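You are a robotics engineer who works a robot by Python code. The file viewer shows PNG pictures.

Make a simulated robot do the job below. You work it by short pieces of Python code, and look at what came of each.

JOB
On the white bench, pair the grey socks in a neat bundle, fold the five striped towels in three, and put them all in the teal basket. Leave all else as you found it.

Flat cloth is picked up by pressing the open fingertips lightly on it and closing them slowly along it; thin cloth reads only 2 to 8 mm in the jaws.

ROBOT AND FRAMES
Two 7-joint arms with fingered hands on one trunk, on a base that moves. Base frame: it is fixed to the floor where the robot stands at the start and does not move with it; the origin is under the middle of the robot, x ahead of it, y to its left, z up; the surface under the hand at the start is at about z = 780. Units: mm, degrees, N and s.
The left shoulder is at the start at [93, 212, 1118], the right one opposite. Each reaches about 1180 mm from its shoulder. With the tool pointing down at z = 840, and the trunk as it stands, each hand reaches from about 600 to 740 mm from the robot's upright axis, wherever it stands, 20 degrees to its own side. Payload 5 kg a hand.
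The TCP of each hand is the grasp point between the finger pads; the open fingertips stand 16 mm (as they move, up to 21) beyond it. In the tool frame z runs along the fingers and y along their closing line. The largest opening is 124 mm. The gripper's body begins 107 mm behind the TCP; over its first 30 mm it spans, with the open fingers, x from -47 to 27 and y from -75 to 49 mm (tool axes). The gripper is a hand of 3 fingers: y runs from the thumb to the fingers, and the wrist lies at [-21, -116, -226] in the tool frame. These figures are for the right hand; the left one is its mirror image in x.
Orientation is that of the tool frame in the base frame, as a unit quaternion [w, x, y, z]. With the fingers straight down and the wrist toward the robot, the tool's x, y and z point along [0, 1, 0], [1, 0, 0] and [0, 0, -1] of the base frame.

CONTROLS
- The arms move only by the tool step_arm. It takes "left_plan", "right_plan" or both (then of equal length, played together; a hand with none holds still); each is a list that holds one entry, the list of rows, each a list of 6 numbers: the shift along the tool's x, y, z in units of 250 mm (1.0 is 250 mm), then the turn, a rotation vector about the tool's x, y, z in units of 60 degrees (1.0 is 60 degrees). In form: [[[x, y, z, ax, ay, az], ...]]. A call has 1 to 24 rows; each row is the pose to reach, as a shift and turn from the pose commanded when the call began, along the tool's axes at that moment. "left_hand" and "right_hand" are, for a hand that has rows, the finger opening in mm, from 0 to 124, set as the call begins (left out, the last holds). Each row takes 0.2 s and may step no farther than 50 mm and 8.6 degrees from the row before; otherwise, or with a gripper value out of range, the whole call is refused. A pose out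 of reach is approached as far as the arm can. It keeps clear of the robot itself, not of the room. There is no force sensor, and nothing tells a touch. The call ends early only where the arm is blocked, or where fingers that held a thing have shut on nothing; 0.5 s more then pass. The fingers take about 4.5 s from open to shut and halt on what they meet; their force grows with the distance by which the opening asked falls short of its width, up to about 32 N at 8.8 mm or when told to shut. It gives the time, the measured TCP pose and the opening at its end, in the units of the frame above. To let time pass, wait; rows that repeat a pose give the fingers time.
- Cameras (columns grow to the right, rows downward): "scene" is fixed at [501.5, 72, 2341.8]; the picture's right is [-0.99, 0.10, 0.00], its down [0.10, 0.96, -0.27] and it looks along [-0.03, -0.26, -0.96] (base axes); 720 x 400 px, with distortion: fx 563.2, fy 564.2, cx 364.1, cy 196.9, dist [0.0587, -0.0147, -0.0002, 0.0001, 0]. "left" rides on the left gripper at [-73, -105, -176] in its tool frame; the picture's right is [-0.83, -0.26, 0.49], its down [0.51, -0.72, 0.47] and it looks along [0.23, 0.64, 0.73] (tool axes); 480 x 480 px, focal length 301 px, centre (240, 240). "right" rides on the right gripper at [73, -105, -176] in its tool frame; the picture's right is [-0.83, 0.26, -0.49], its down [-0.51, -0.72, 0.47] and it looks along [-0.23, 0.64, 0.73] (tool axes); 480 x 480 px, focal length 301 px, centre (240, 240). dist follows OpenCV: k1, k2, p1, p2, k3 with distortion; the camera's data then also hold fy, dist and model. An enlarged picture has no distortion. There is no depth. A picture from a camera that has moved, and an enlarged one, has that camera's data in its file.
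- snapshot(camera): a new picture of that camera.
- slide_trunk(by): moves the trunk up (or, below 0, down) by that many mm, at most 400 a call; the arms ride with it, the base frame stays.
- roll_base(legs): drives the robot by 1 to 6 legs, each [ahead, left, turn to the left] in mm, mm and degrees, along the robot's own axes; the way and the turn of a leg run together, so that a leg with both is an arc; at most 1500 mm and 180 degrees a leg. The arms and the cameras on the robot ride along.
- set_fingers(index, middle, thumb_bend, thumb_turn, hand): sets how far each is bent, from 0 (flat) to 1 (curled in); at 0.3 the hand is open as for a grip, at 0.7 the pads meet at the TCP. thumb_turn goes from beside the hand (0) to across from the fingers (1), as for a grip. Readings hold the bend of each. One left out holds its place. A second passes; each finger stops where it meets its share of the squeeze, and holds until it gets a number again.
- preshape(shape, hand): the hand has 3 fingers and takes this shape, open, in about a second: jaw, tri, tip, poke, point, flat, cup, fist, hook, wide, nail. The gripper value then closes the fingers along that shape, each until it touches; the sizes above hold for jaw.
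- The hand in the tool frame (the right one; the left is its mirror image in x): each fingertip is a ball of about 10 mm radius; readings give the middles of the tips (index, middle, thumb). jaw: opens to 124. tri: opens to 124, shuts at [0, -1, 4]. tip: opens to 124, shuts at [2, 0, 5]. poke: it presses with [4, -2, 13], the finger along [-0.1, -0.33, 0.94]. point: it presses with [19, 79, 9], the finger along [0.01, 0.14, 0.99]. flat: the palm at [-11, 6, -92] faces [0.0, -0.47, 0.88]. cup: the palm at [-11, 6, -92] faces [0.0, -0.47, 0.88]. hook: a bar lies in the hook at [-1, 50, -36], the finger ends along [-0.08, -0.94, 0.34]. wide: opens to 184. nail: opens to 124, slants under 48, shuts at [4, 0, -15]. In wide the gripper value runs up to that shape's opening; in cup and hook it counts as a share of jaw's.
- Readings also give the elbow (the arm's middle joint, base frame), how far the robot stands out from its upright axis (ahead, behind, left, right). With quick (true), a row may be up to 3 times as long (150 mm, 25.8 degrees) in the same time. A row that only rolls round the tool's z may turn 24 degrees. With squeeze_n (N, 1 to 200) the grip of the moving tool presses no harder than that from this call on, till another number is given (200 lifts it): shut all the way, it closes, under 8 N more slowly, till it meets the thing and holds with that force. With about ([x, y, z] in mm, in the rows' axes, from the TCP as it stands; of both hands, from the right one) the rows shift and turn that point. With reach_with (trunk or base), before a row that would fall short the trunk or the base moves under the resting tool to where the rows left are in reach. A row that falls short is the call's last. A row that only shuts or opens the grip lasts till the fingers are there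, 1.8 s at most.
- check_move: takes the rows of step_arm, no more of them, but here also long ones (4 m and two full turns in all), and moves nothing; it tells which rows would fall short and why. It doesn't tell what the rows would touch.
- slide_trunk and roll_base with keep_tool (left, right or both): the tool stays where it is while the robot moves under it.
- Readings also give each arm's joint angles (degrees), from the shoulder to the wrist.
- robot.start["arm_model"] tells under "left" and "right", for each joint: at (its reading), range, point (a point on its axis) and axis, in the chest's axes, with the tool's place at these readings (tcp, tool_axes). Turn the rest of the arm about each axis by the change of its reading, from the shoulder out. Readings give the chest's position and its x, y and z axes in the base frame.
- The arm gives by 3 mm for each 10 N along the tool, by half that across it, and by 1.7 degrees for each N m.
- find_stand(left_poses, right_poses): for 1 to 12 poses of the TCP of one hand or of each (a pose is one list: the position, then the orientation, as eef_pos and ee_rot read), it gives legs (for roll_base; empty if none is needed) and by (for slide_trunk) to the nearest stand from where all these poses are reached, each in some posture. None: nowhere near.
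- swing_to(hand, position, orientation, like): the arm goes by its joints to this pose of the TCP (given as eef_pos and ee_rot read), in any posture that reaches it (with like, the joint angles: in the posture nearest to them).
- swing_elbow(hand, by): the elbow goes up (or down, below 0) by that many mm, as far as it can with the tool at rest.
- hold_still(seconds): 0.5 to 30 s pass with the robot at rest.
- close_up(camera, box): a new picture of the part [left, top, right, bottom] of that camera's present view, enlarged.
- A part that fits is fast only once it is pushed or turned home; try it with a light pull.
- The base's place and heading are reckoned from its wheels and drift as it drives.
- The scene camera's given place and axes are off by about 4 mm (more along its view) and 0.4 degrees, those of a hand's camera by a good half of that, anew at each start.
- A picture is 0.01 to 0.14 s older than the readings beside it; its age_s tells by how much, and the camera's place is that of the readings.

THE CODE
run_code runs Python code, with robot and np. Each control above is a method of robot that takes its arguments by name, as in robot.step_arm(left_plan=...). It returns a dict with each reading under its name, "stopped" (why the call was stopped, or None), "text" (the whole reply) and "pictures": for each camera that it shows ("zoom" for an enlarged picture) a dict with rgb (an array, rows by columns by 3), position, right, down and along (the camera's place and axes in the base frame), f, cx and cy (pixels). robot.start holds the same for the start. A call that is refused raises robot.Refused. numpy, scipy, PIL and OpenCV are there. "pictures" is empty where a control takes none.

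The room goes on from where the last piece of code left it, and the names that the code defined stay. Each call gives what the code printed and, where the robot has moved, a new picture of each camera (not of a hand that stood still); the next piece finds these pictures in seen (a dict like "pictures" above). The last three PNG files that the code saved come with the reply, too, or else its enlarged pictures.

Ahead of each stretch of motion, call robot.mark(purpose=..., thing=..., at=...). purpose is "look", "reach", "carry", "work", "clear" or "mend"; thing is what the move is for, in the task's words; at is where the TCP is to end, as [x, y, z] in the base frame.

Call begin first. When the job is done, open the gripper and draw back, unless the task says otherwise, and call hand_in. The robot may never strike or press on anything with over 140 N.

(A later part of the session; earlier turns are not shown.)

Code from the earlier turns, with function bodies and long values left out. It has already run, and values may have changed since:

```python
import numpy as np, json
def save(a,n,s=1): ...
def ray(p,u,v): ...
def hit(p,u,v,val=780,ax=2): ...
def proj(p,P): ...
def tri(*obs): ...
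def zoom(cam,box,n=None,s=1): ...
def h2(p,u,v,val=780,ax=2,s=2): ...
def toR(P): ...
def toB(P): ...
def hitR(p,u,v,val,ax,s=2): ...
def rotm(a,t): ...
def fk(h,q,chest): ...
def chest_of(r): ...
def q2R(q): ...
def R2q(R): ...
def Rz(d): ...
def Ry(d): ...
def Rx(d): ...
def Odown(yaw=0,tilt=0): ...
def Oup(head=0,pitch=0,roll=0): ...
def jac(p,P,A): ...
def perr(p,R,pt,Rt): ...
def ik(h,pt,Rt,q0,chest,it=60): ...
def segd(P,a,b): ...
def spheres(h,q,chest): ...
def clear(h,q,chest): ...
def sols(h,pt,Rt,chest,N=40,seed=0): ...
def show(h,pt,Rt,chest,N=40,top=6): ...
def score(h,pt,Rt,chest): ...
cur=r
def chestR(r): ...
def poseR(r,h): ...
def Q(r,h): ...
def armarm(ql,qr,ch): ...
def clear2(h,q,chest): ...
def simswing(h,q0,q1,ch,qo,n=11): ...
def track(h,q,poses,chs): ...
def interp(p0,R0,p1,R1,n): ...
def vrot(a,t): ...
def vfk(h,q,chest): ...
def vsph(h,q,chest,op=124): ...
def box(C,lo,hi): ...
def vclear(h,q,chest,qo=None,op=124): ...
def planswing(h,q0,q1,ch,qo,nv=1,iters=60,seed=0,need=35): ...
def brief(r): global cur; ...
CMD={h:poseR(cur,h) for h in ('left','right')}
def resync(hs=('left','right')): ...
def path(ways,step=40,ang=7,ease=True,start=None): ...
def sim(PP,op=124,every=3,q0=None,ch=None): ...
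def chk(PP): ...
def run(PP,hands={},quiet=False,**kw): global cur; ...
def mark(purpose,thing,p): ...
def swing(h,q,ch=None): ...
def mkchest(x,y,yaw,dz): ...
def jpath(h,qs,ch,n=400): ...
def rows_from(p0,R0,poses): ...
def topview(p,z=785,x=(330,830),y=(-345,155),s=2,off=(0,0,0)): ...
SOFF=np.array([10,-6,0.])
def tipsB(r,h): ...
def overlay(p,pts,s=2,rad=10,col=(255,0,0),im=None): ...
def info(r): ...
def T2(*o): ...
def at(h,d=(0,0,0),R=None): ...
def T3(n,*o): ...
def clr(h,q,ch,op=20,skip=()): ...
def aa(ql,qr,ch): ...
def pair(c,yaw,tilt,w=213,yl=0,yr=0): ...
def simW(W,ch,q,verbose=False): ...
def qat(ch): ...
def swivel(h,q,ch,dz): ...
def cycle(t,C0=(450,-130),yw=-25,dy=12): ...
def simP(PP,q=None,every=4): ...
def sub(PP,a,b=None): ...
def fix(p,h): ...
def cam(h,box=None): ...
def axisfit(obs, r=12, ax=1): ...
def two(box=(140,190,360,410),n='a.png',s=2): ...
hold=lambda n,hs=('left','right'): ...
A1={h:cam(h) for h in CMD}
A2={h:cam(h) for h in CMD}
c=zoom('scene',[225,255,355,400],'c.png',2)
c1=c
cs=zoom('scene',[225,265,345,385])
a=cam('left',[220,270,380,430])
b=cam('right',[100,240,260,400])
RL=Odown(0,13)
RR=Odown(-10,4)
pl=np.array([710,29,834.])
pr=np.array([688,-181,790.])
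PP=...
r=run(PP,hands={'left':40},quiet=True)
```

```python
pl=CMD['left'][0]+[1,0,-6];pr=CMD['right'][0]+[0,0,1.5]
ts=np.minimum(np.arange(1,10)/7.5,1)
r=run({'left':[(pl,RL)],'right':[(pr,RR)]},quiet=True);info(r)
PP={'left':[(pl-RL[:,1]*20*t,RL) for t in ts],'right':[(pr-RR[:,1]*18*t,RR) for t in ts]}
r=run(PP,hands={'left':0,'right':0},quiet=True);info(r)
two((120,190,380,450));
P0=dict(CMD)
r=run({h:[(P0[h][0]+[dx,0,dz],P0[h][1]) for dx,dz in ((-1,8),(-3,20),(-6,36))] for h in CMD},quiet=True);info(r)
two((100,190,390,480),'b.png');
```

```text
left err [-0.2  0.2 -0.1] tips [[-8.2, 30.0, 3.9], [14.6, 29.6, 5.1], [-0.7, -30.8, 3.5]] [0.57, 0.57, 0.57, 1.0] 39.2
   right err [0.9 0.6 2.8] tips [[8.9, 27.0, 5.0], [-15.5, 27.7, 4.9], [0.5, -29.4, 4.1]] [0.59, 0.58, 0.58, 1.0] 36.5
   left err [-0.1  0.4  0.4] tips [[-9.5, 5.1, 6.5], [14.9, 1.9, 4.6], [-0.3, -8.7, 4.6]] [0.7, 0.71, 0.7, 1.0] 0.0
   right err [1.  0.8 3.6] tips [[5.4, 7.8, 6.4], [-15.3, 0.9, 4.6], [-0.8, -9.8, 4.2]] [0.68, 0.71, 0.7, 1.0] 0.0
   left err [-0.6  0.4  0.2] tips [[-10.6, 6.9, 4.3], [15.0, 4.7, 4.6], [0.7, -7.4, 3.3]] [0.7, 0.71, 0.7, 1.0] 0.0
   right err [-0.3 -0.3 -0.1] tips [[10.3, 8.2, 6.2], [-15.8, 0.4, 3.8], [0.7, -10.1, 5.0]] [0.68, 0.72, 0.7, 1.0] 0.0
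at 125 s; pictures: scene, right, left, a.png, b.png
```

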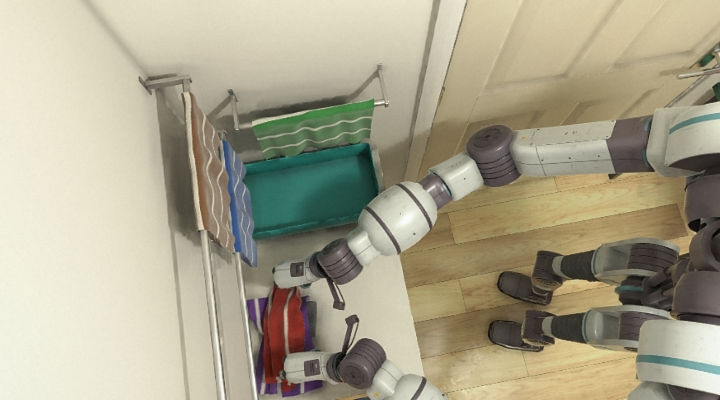

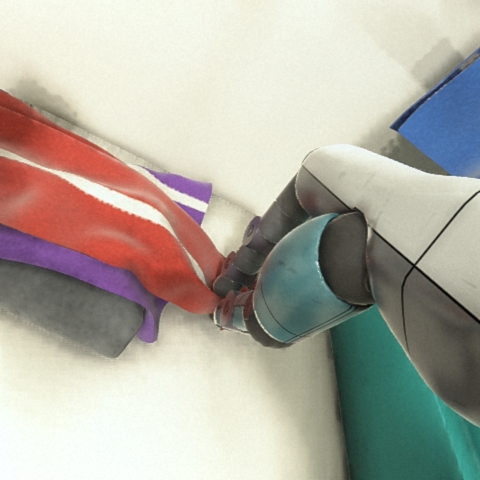

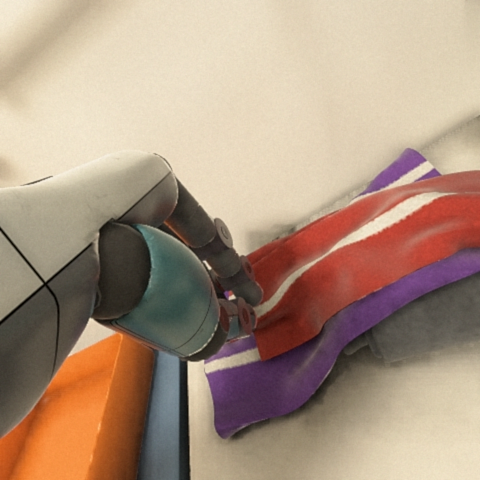

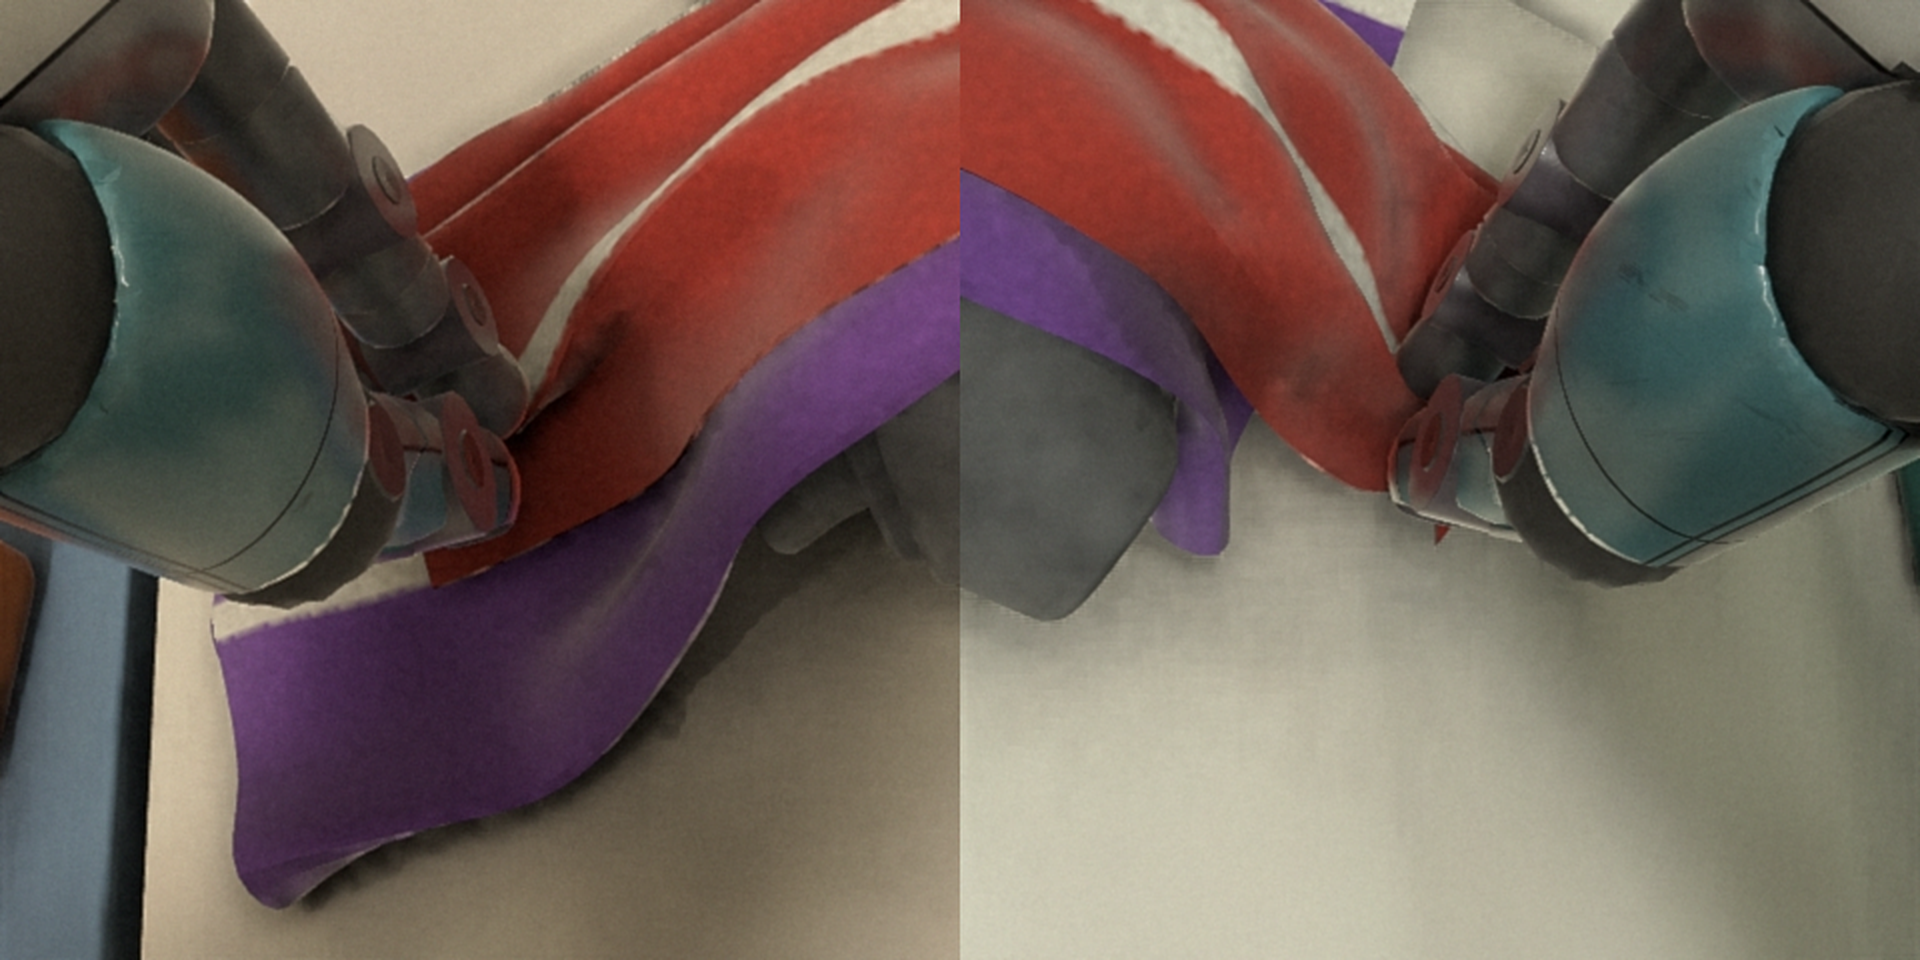

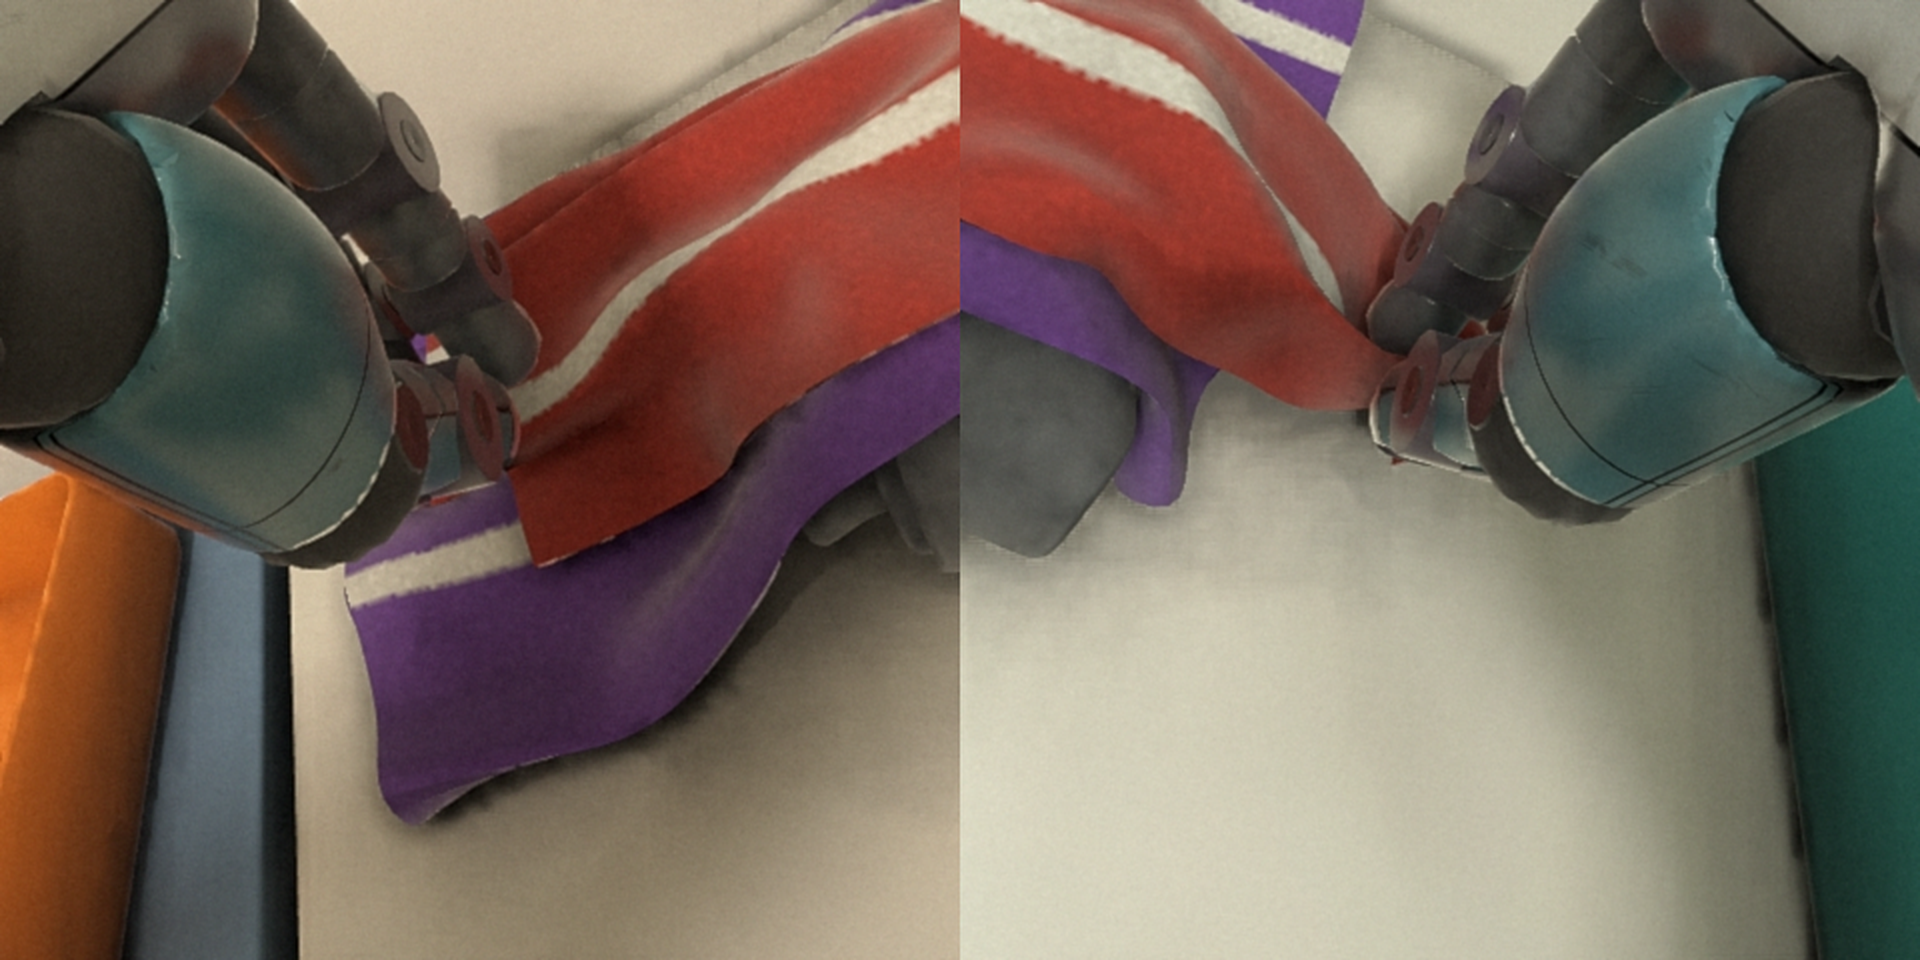

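```python
a=cam('left',[180,240,340,400]);c=zoom('scene',[245,330,335,400],'c.png',2);save(a['rgb'],'a.png',2)
for z in (805,812,819): print(z,hitR(cam('left',[100,190,390,480]),538,567,z,2))
```

```text
805 [671.2  44.4 805. ]
812 [666.8  41.4 812. ]
819 [662.5  38.4 819. ]
at 125 s; pictures: c.png, a.png
```

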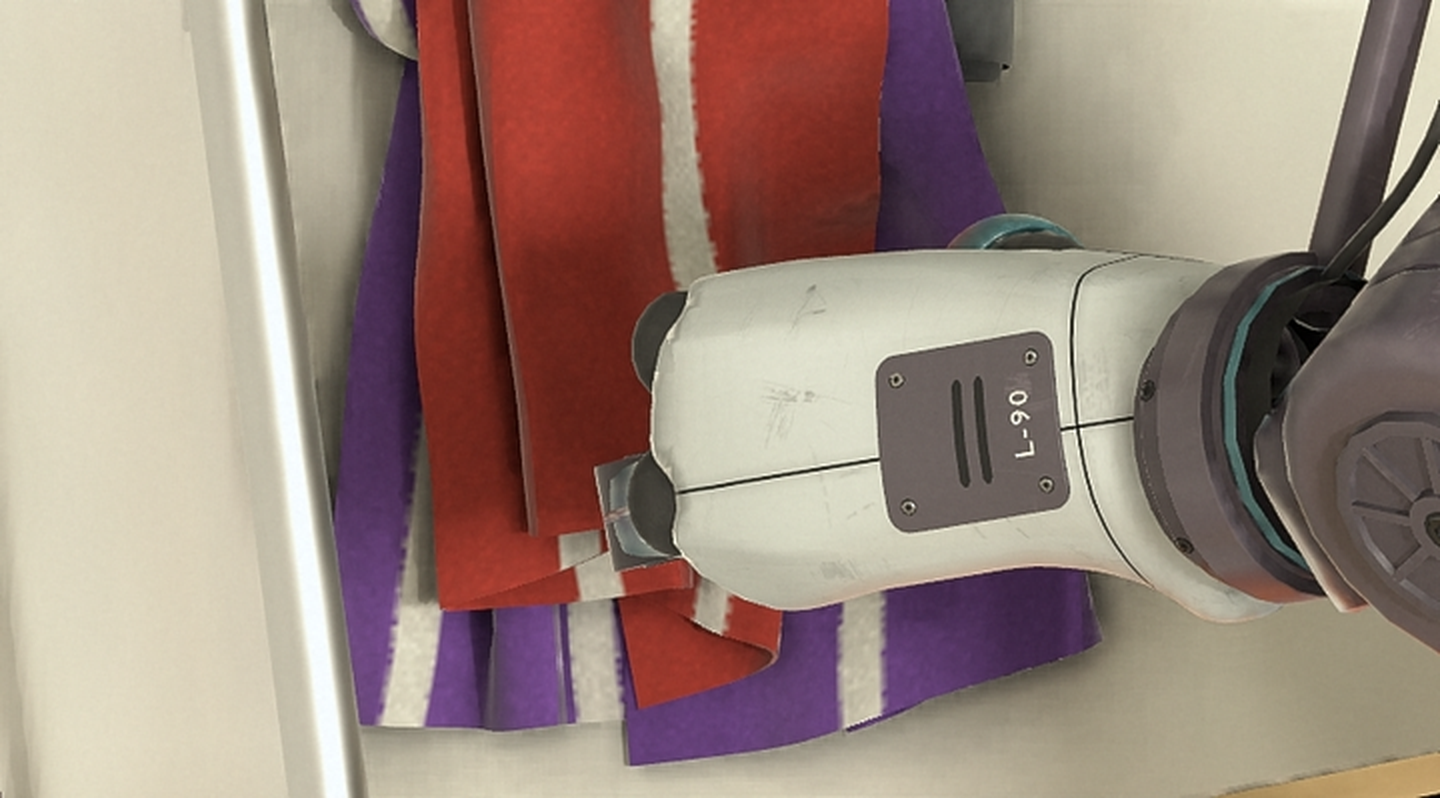

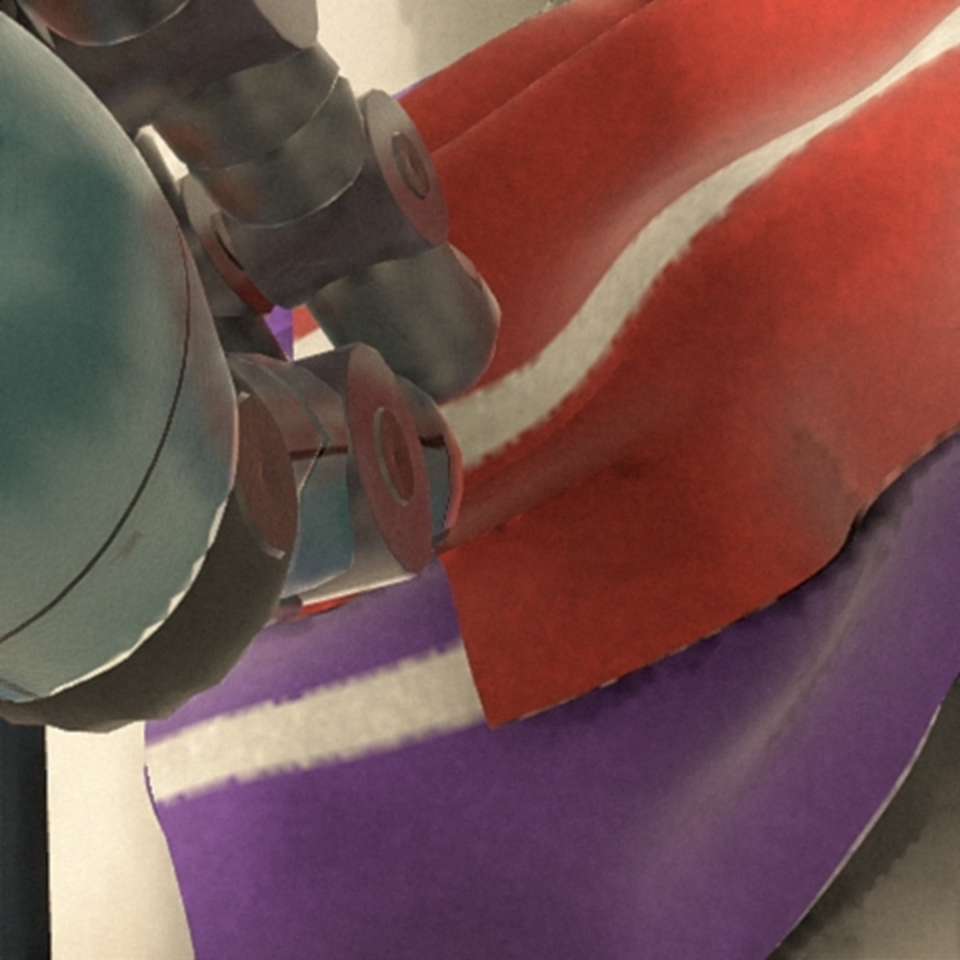

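```python
RL=Odown(0,21);pl=np.array([696,26,816.])
mark('mend','red towel',pl)
PP=path({'left':[(pl+[-2,0,25],RL),(pl+[0,0,6],RL),(pl,RL)]},step=10)
r=run(PP,hands={'left':30},quiet=True);info(r)
for k in range(4):
    if poseR(r,'left')[0][2]-CMD['left'][0][2]>1.2: break
    r=run({'left':[at('left',(0,0,-3))]},quiet=True);print(CMD['left'][0],poseR(r,'left')[0]-CMD['left'][0])
a=cam('left',[160,220,360,420]);save(a['rgb'],'a.png',2)
```

```text
left err [-0.6  0.5  0.2] tips [[-8.1, 25.2, 4.5], [15.0, 24.8, 5.1], [0.4, -25.8, 3.4]] [0.6, 0.6, 0.61, 1.0] 29.3
   right err [-0.2 -0.3 -0.3] tips [[10.3, 8.2, 6.2], [-15.8, 0.4, 3.8], [0.7, -10.1, 5.0]] [0.68, 0.72, 0.7, 1.0] 0.0
[696.  26. 813.] [-0.4  0.1  0. ]
[696.  26. 810.] [-0.8  0.2  2.3]
at 127 s; pictures: scene, left, a.png
```

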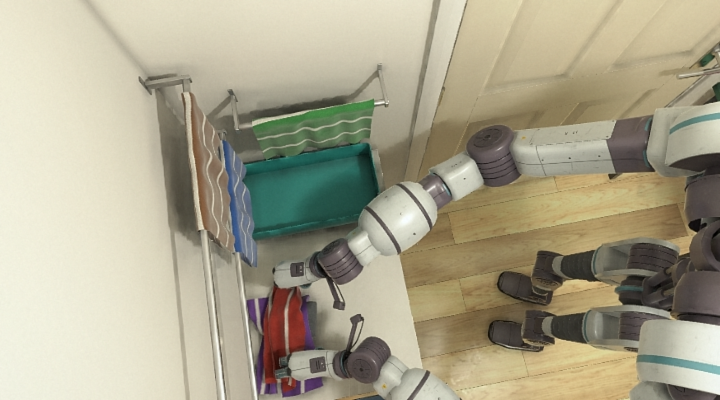

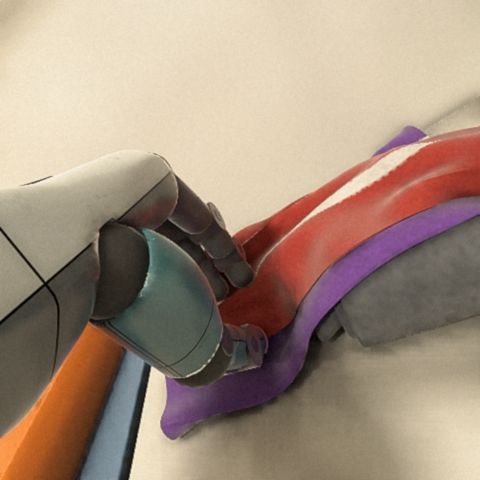

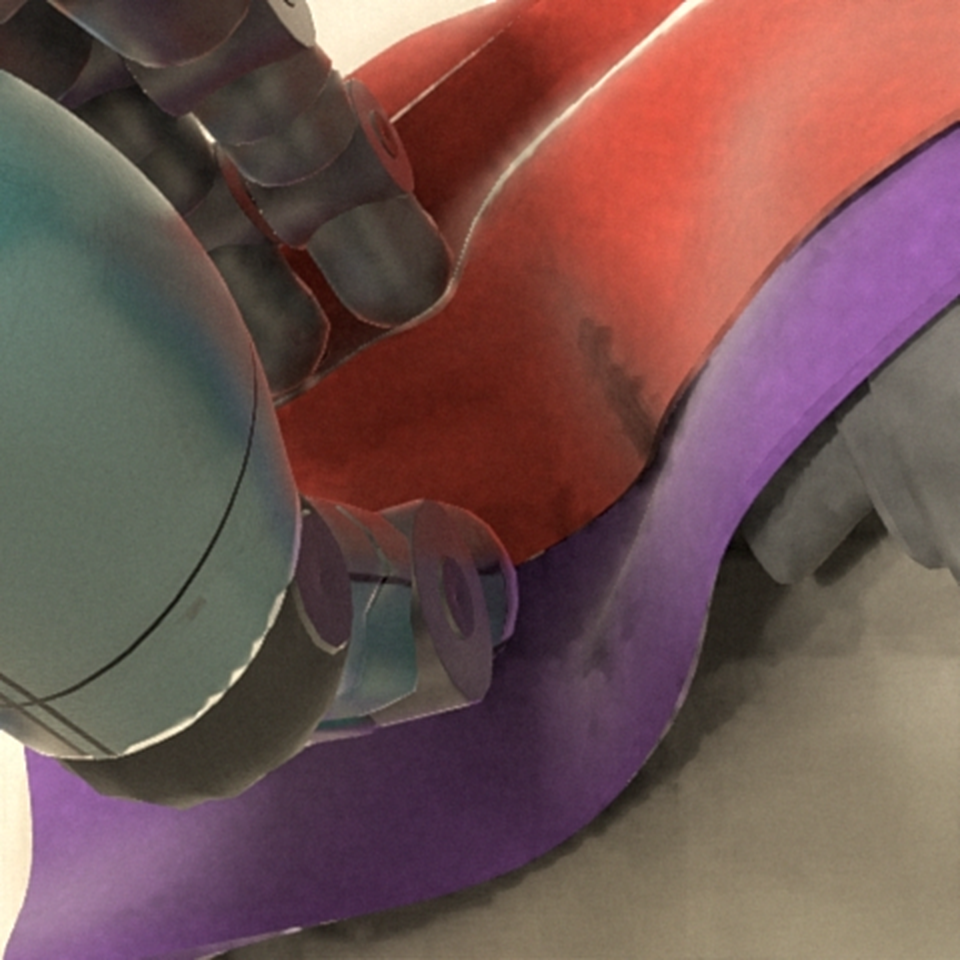

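```python
pl=CMD['left'][0].copy();ts=np.minimum(np.arange(1,8)/5.5,1)
r=run({'left':[(pl-RL[:,1]*15*t,RL) for t in ts]},hands={'left':0},quiet=True);info(r)
P0=dict(CMD)
r=run({'left':[(P0['left'][0]+[dx,0,dz],RL) for dx,dz in ((-1,8),(-3,22),(-6,42),(-10,66))],'right':[(P0['right'][0]+[dx,0,dz],RR) for dx,dz in ((-1,4),(-2,12),(-4,24),(-6,38))]},quiet=True);info(r)
two((100,190,390,480),'b.png');c=zoom('scene',[225,255,355,400],'c.png',2)
```

```text
left err [-1.5 -0.   2. ] tips [[-9.7, 5.6, 6.7], [15.8, 3.8, 5.3], [-0.1, -7.5, 3.9]] [0.69, 0.71, 0.7, 1.0] 0.0
   right err [-0.9 -0.4 -0.7] tips [[10.3, 8.2, 6.2], [-15.8, 0.4, 3.8], [0.7, -10.1, 5.0]] [0.68, 0.72, 0.7, 1.0] 0.0
   left err [-0.4  0.7 -0.1] tips [[-9.1, 5.9, 5.2], [14.3, 4.8, 3.8], [0.8, -6.2, 2.7]] [0.7, 0.71, 0.7, 1.0] 0.0
   right err [ 0.3  0.1 -0.4] tips [[10.3, 8.2, 6.2], [-15.8, 0.4, 3.8], [0.7, -10.1, 5.0]] [0.68, 0.72, 0.7, 1.0] 0.0
at 132 s; pictures: scene, right, left, b.png, c.png
```

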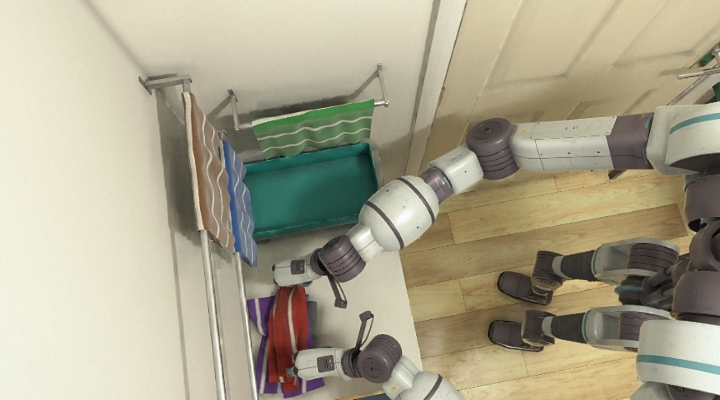

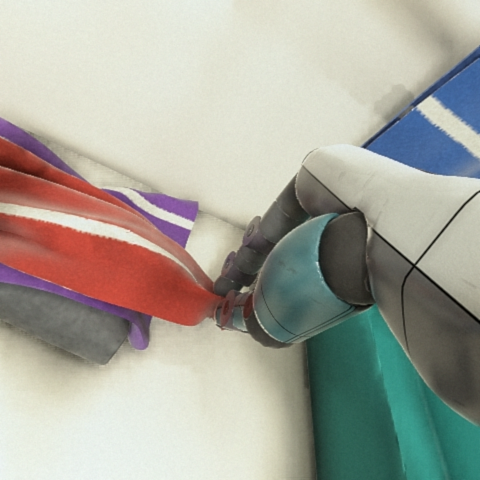

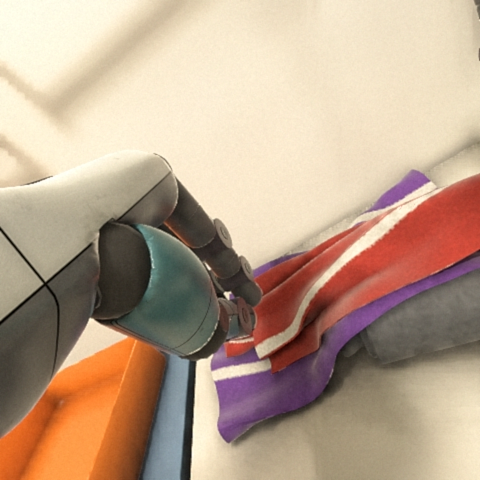

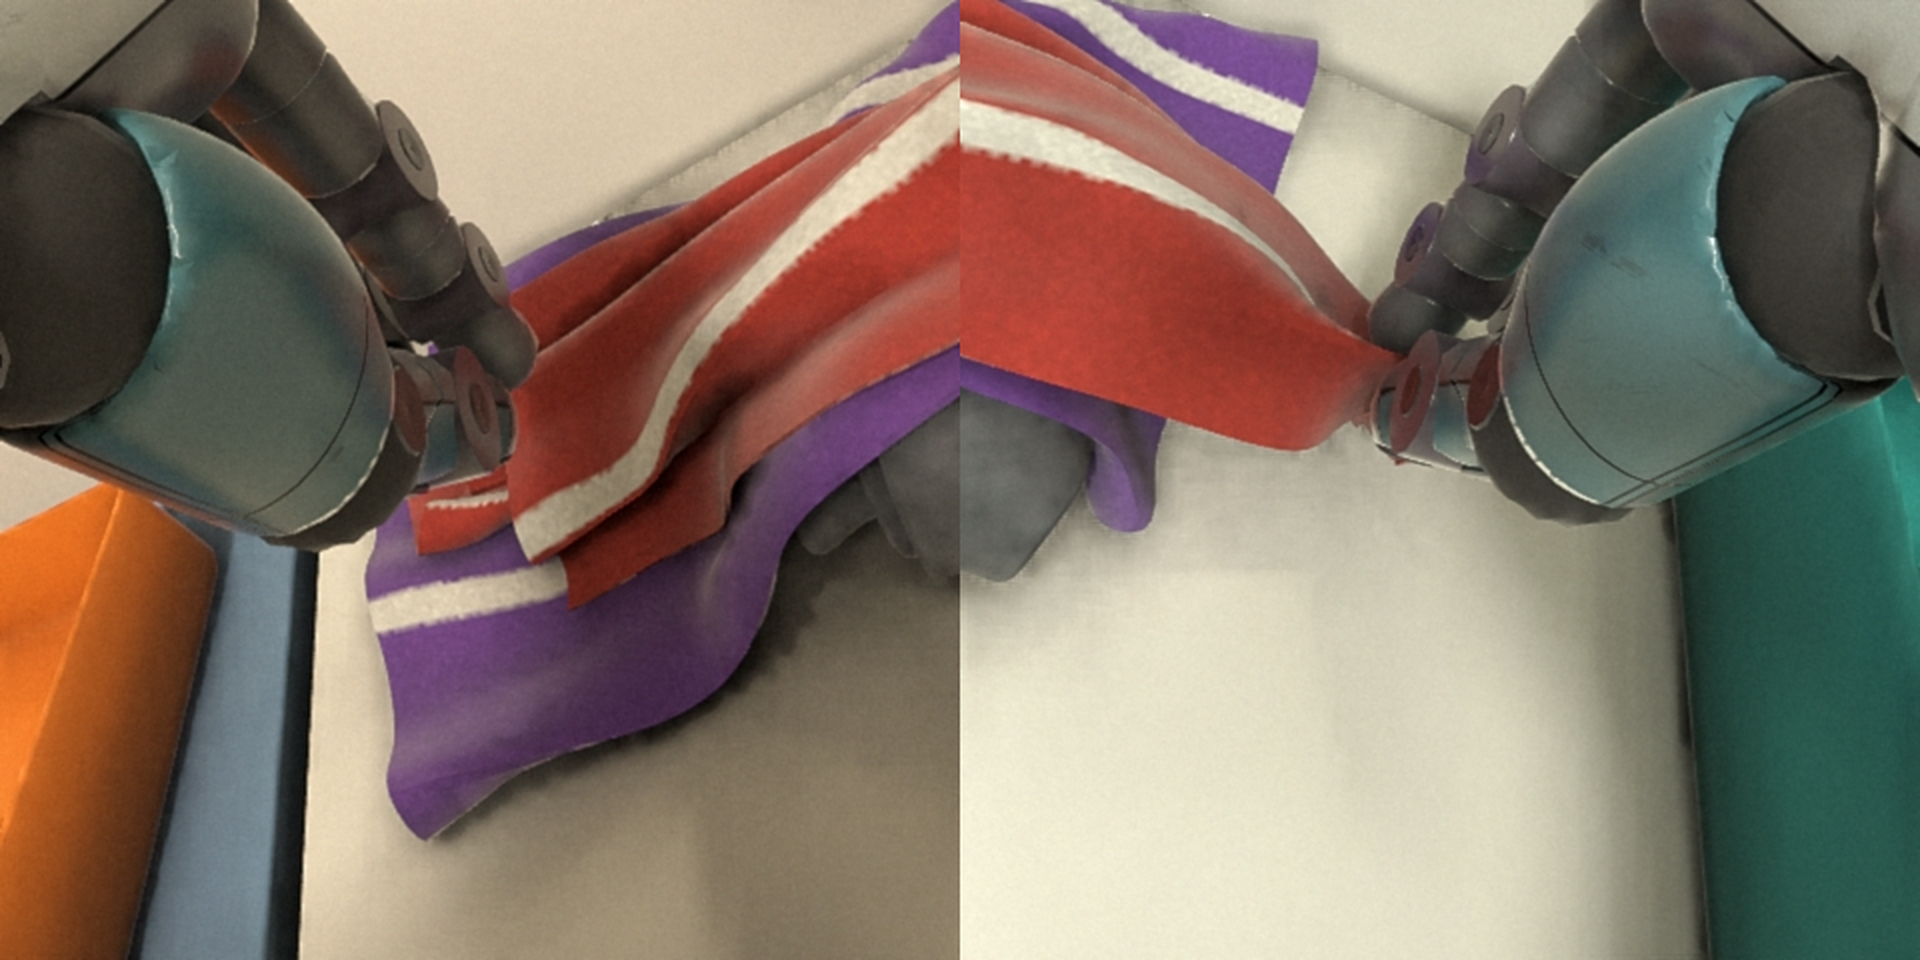

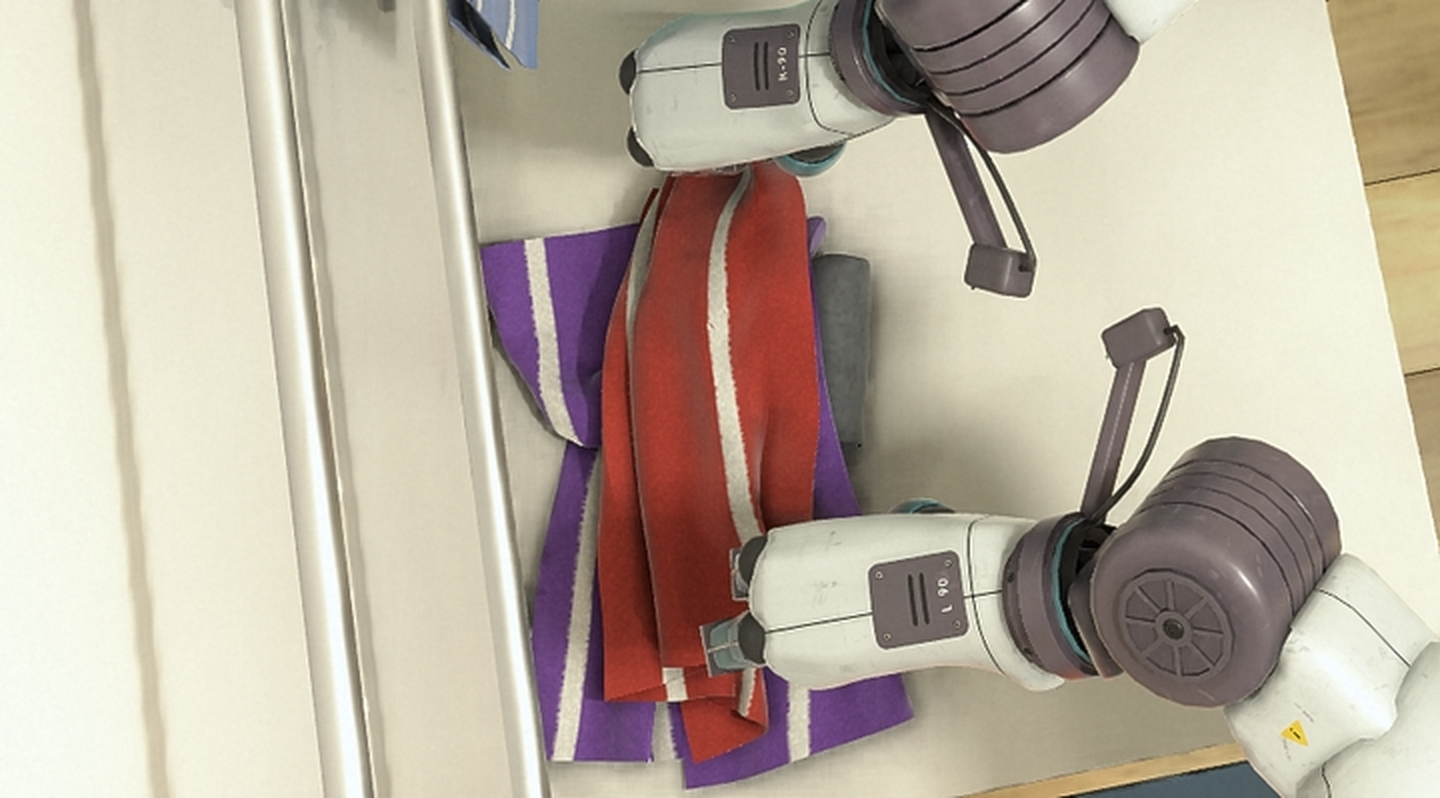

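```python
print(CMD)
brief(cur)
```

```text
{'left': (array([672. ,  26. , 870.6]), array([[ 0. ,  0.9,  0.4],
       [ 1. ,  0. ,  0. ],
       [ 0. ,  0.4, -0.9]])), 'right': (array([ 658.3, -177.9,  864.2]), array([[ 0.2,  1. ,  0.1],
       [ 1. , -0.2, -0. ],
       [ 0. ,  0.1, -1. ]]))}
t 130.8 stopped: None | base [-129.4, -28.3, -20.1] trunk [-558.0, 5.0]
  left pR [671.6  26.7 870.5] z [0.35, 0.0, -0.94] y [0.94, 0.0, 0.35] open 0.0 q [ 24  42 -29 103  -6 -64  65] elb [ 209.  395. 1029.]
  right pR [ 658.6 -177.8  863.8] z [0.07, -0.02, -1.0] y [0.98, -0.17, 0.07] open 0.0 q [ 58   4 -63  70  16 -63  46] elb [ 128. -372. 1077.]
at 132 s; pictures: none, as the robot has not moved
```

```python
s=robot.snapshot(camera='scene')['pictures']['scene']
save(s['rgb'],'s.png',2)
L=cam('left');R_=cam('right')
save(np.hstack([L['rgb'],R_['rgb']]),'a.png',2)
z=zoom('scene',[180,60,420,240]);print(z['rgb'].shape)
save(topview(z,z=790,x=(330,830),y=(-560,160),s=2,off=SOFF),'t.png',1)
```

```text
(399, 720, 3)
at 137 s; pictures: s.png, a.png, t.png
```

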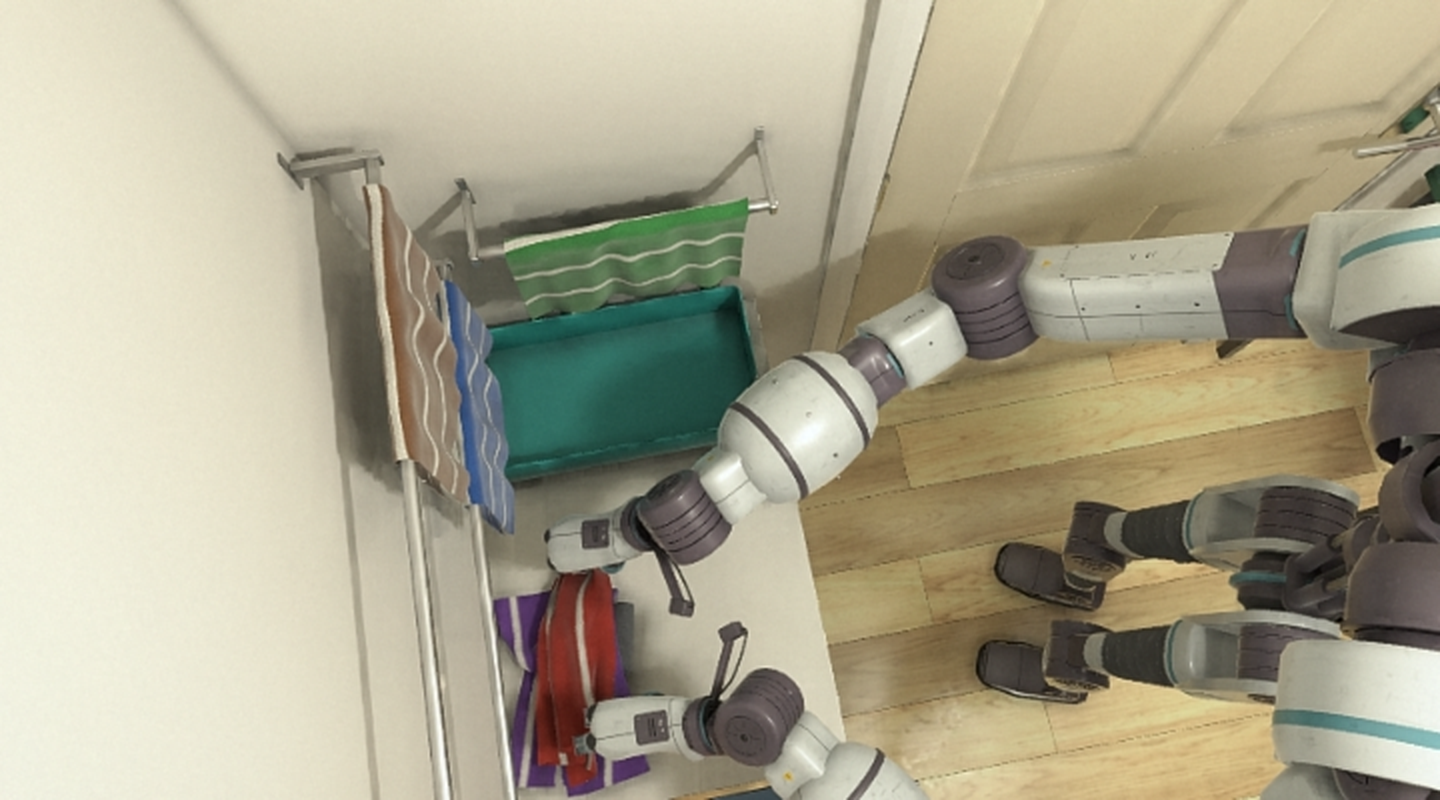

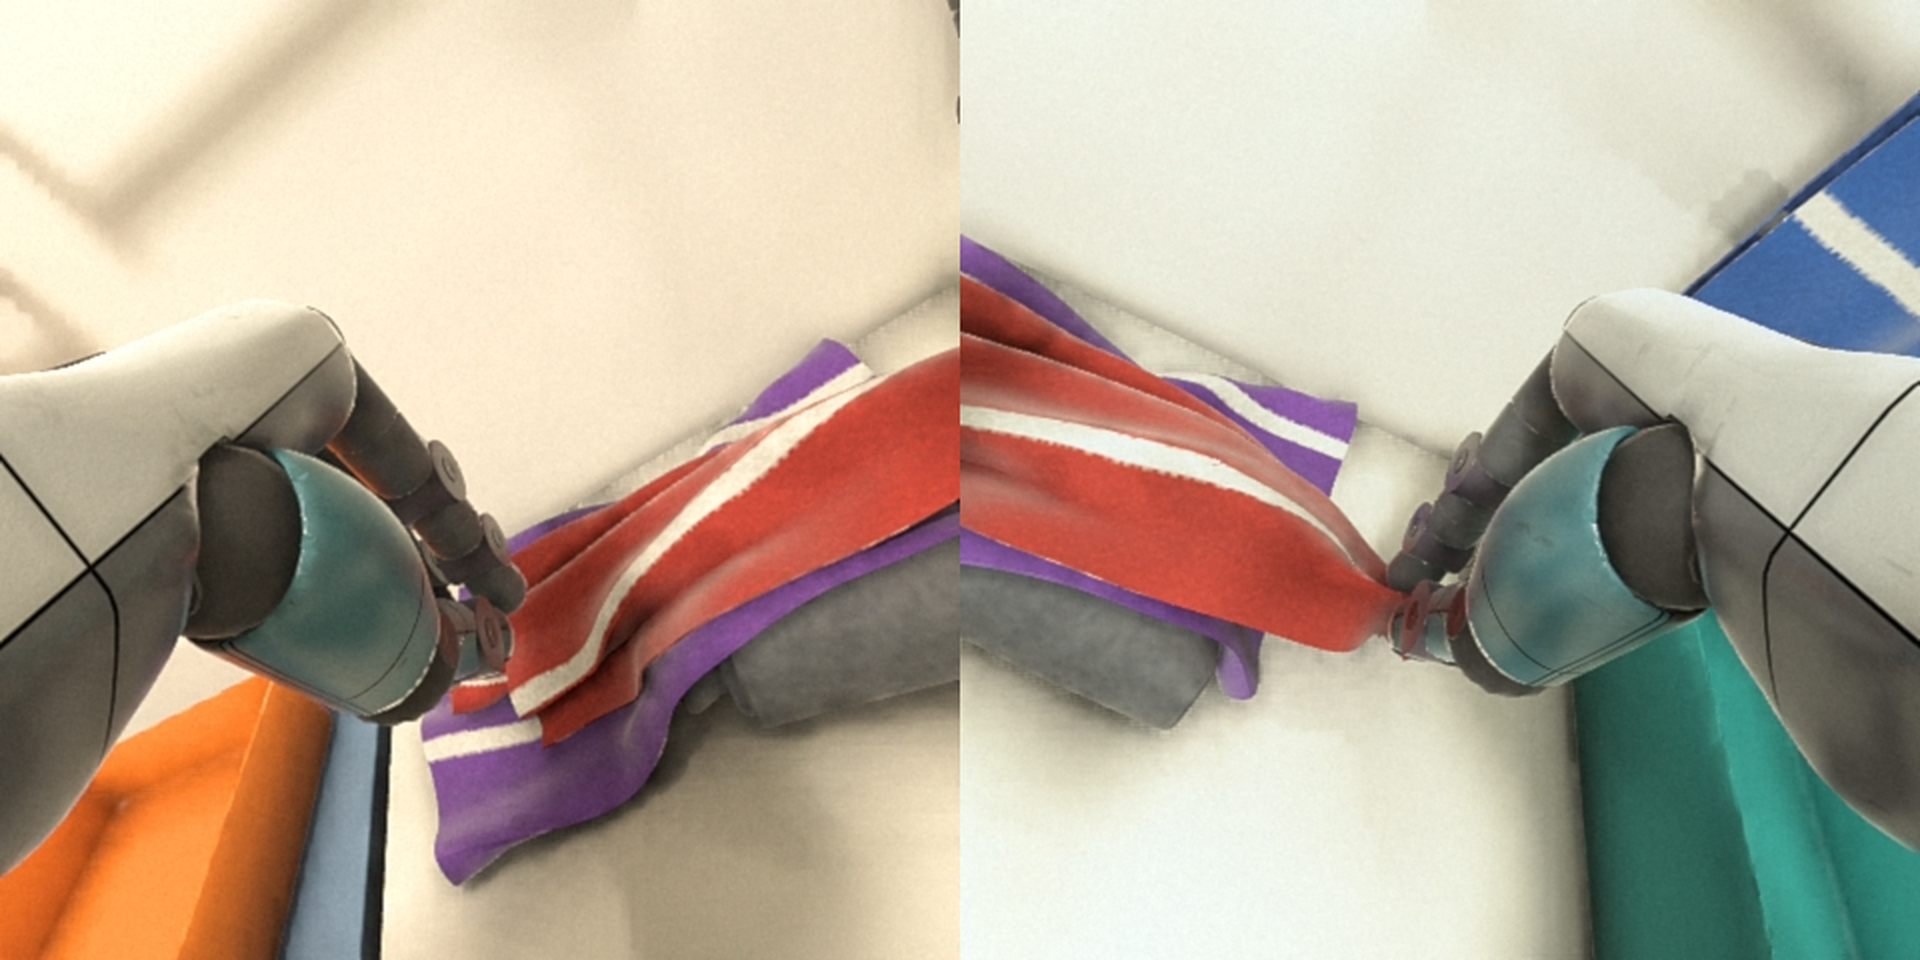

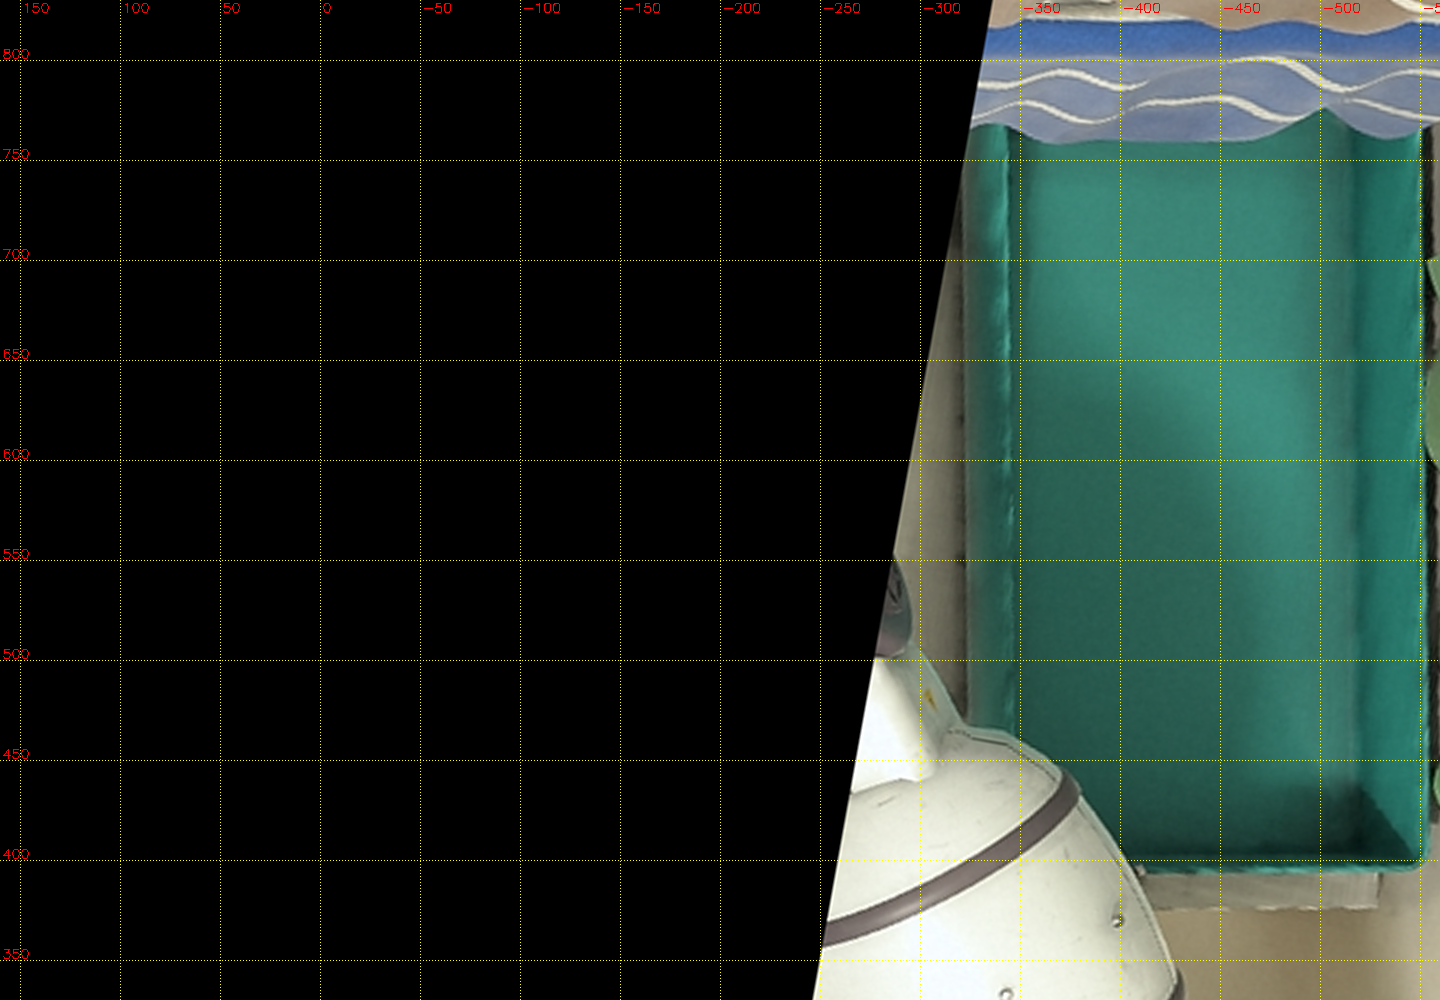

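```python
z=zoom('scene',[220,250,400,400]);save(z['rgb'],'s.png',2)
a=cam('left',[190,230,400,440]);b=cam('right',[60,160,270,370]);save(np.hstack([a['rgb'],b['rgb']]),'a.png',2)
save(topview(z,z=805,x=(560,830),y=(-240,140),s=3,off=SOFF),'t.png',1)
info(cur)
```

```text
left err [-0.4  0.7 -0.1] tips [[-9.1, 5.9, 5.2], [14.3, 4.8, 3.8], [0.8, -6.2, 2.7]] [0.7, 0.71, 0.7, 1.0] 0.0
   right err [ 0.3  0.1 -0.4] tips [[10.3, 8.2, 6.2], [-15.8, 0.4, 3.8], [0.7, -10.1, 5.0]] [0.68, 0.72, 0.7, 1.0] 0.0
at 141 s; pictures: s.png, a.png, t.png
```

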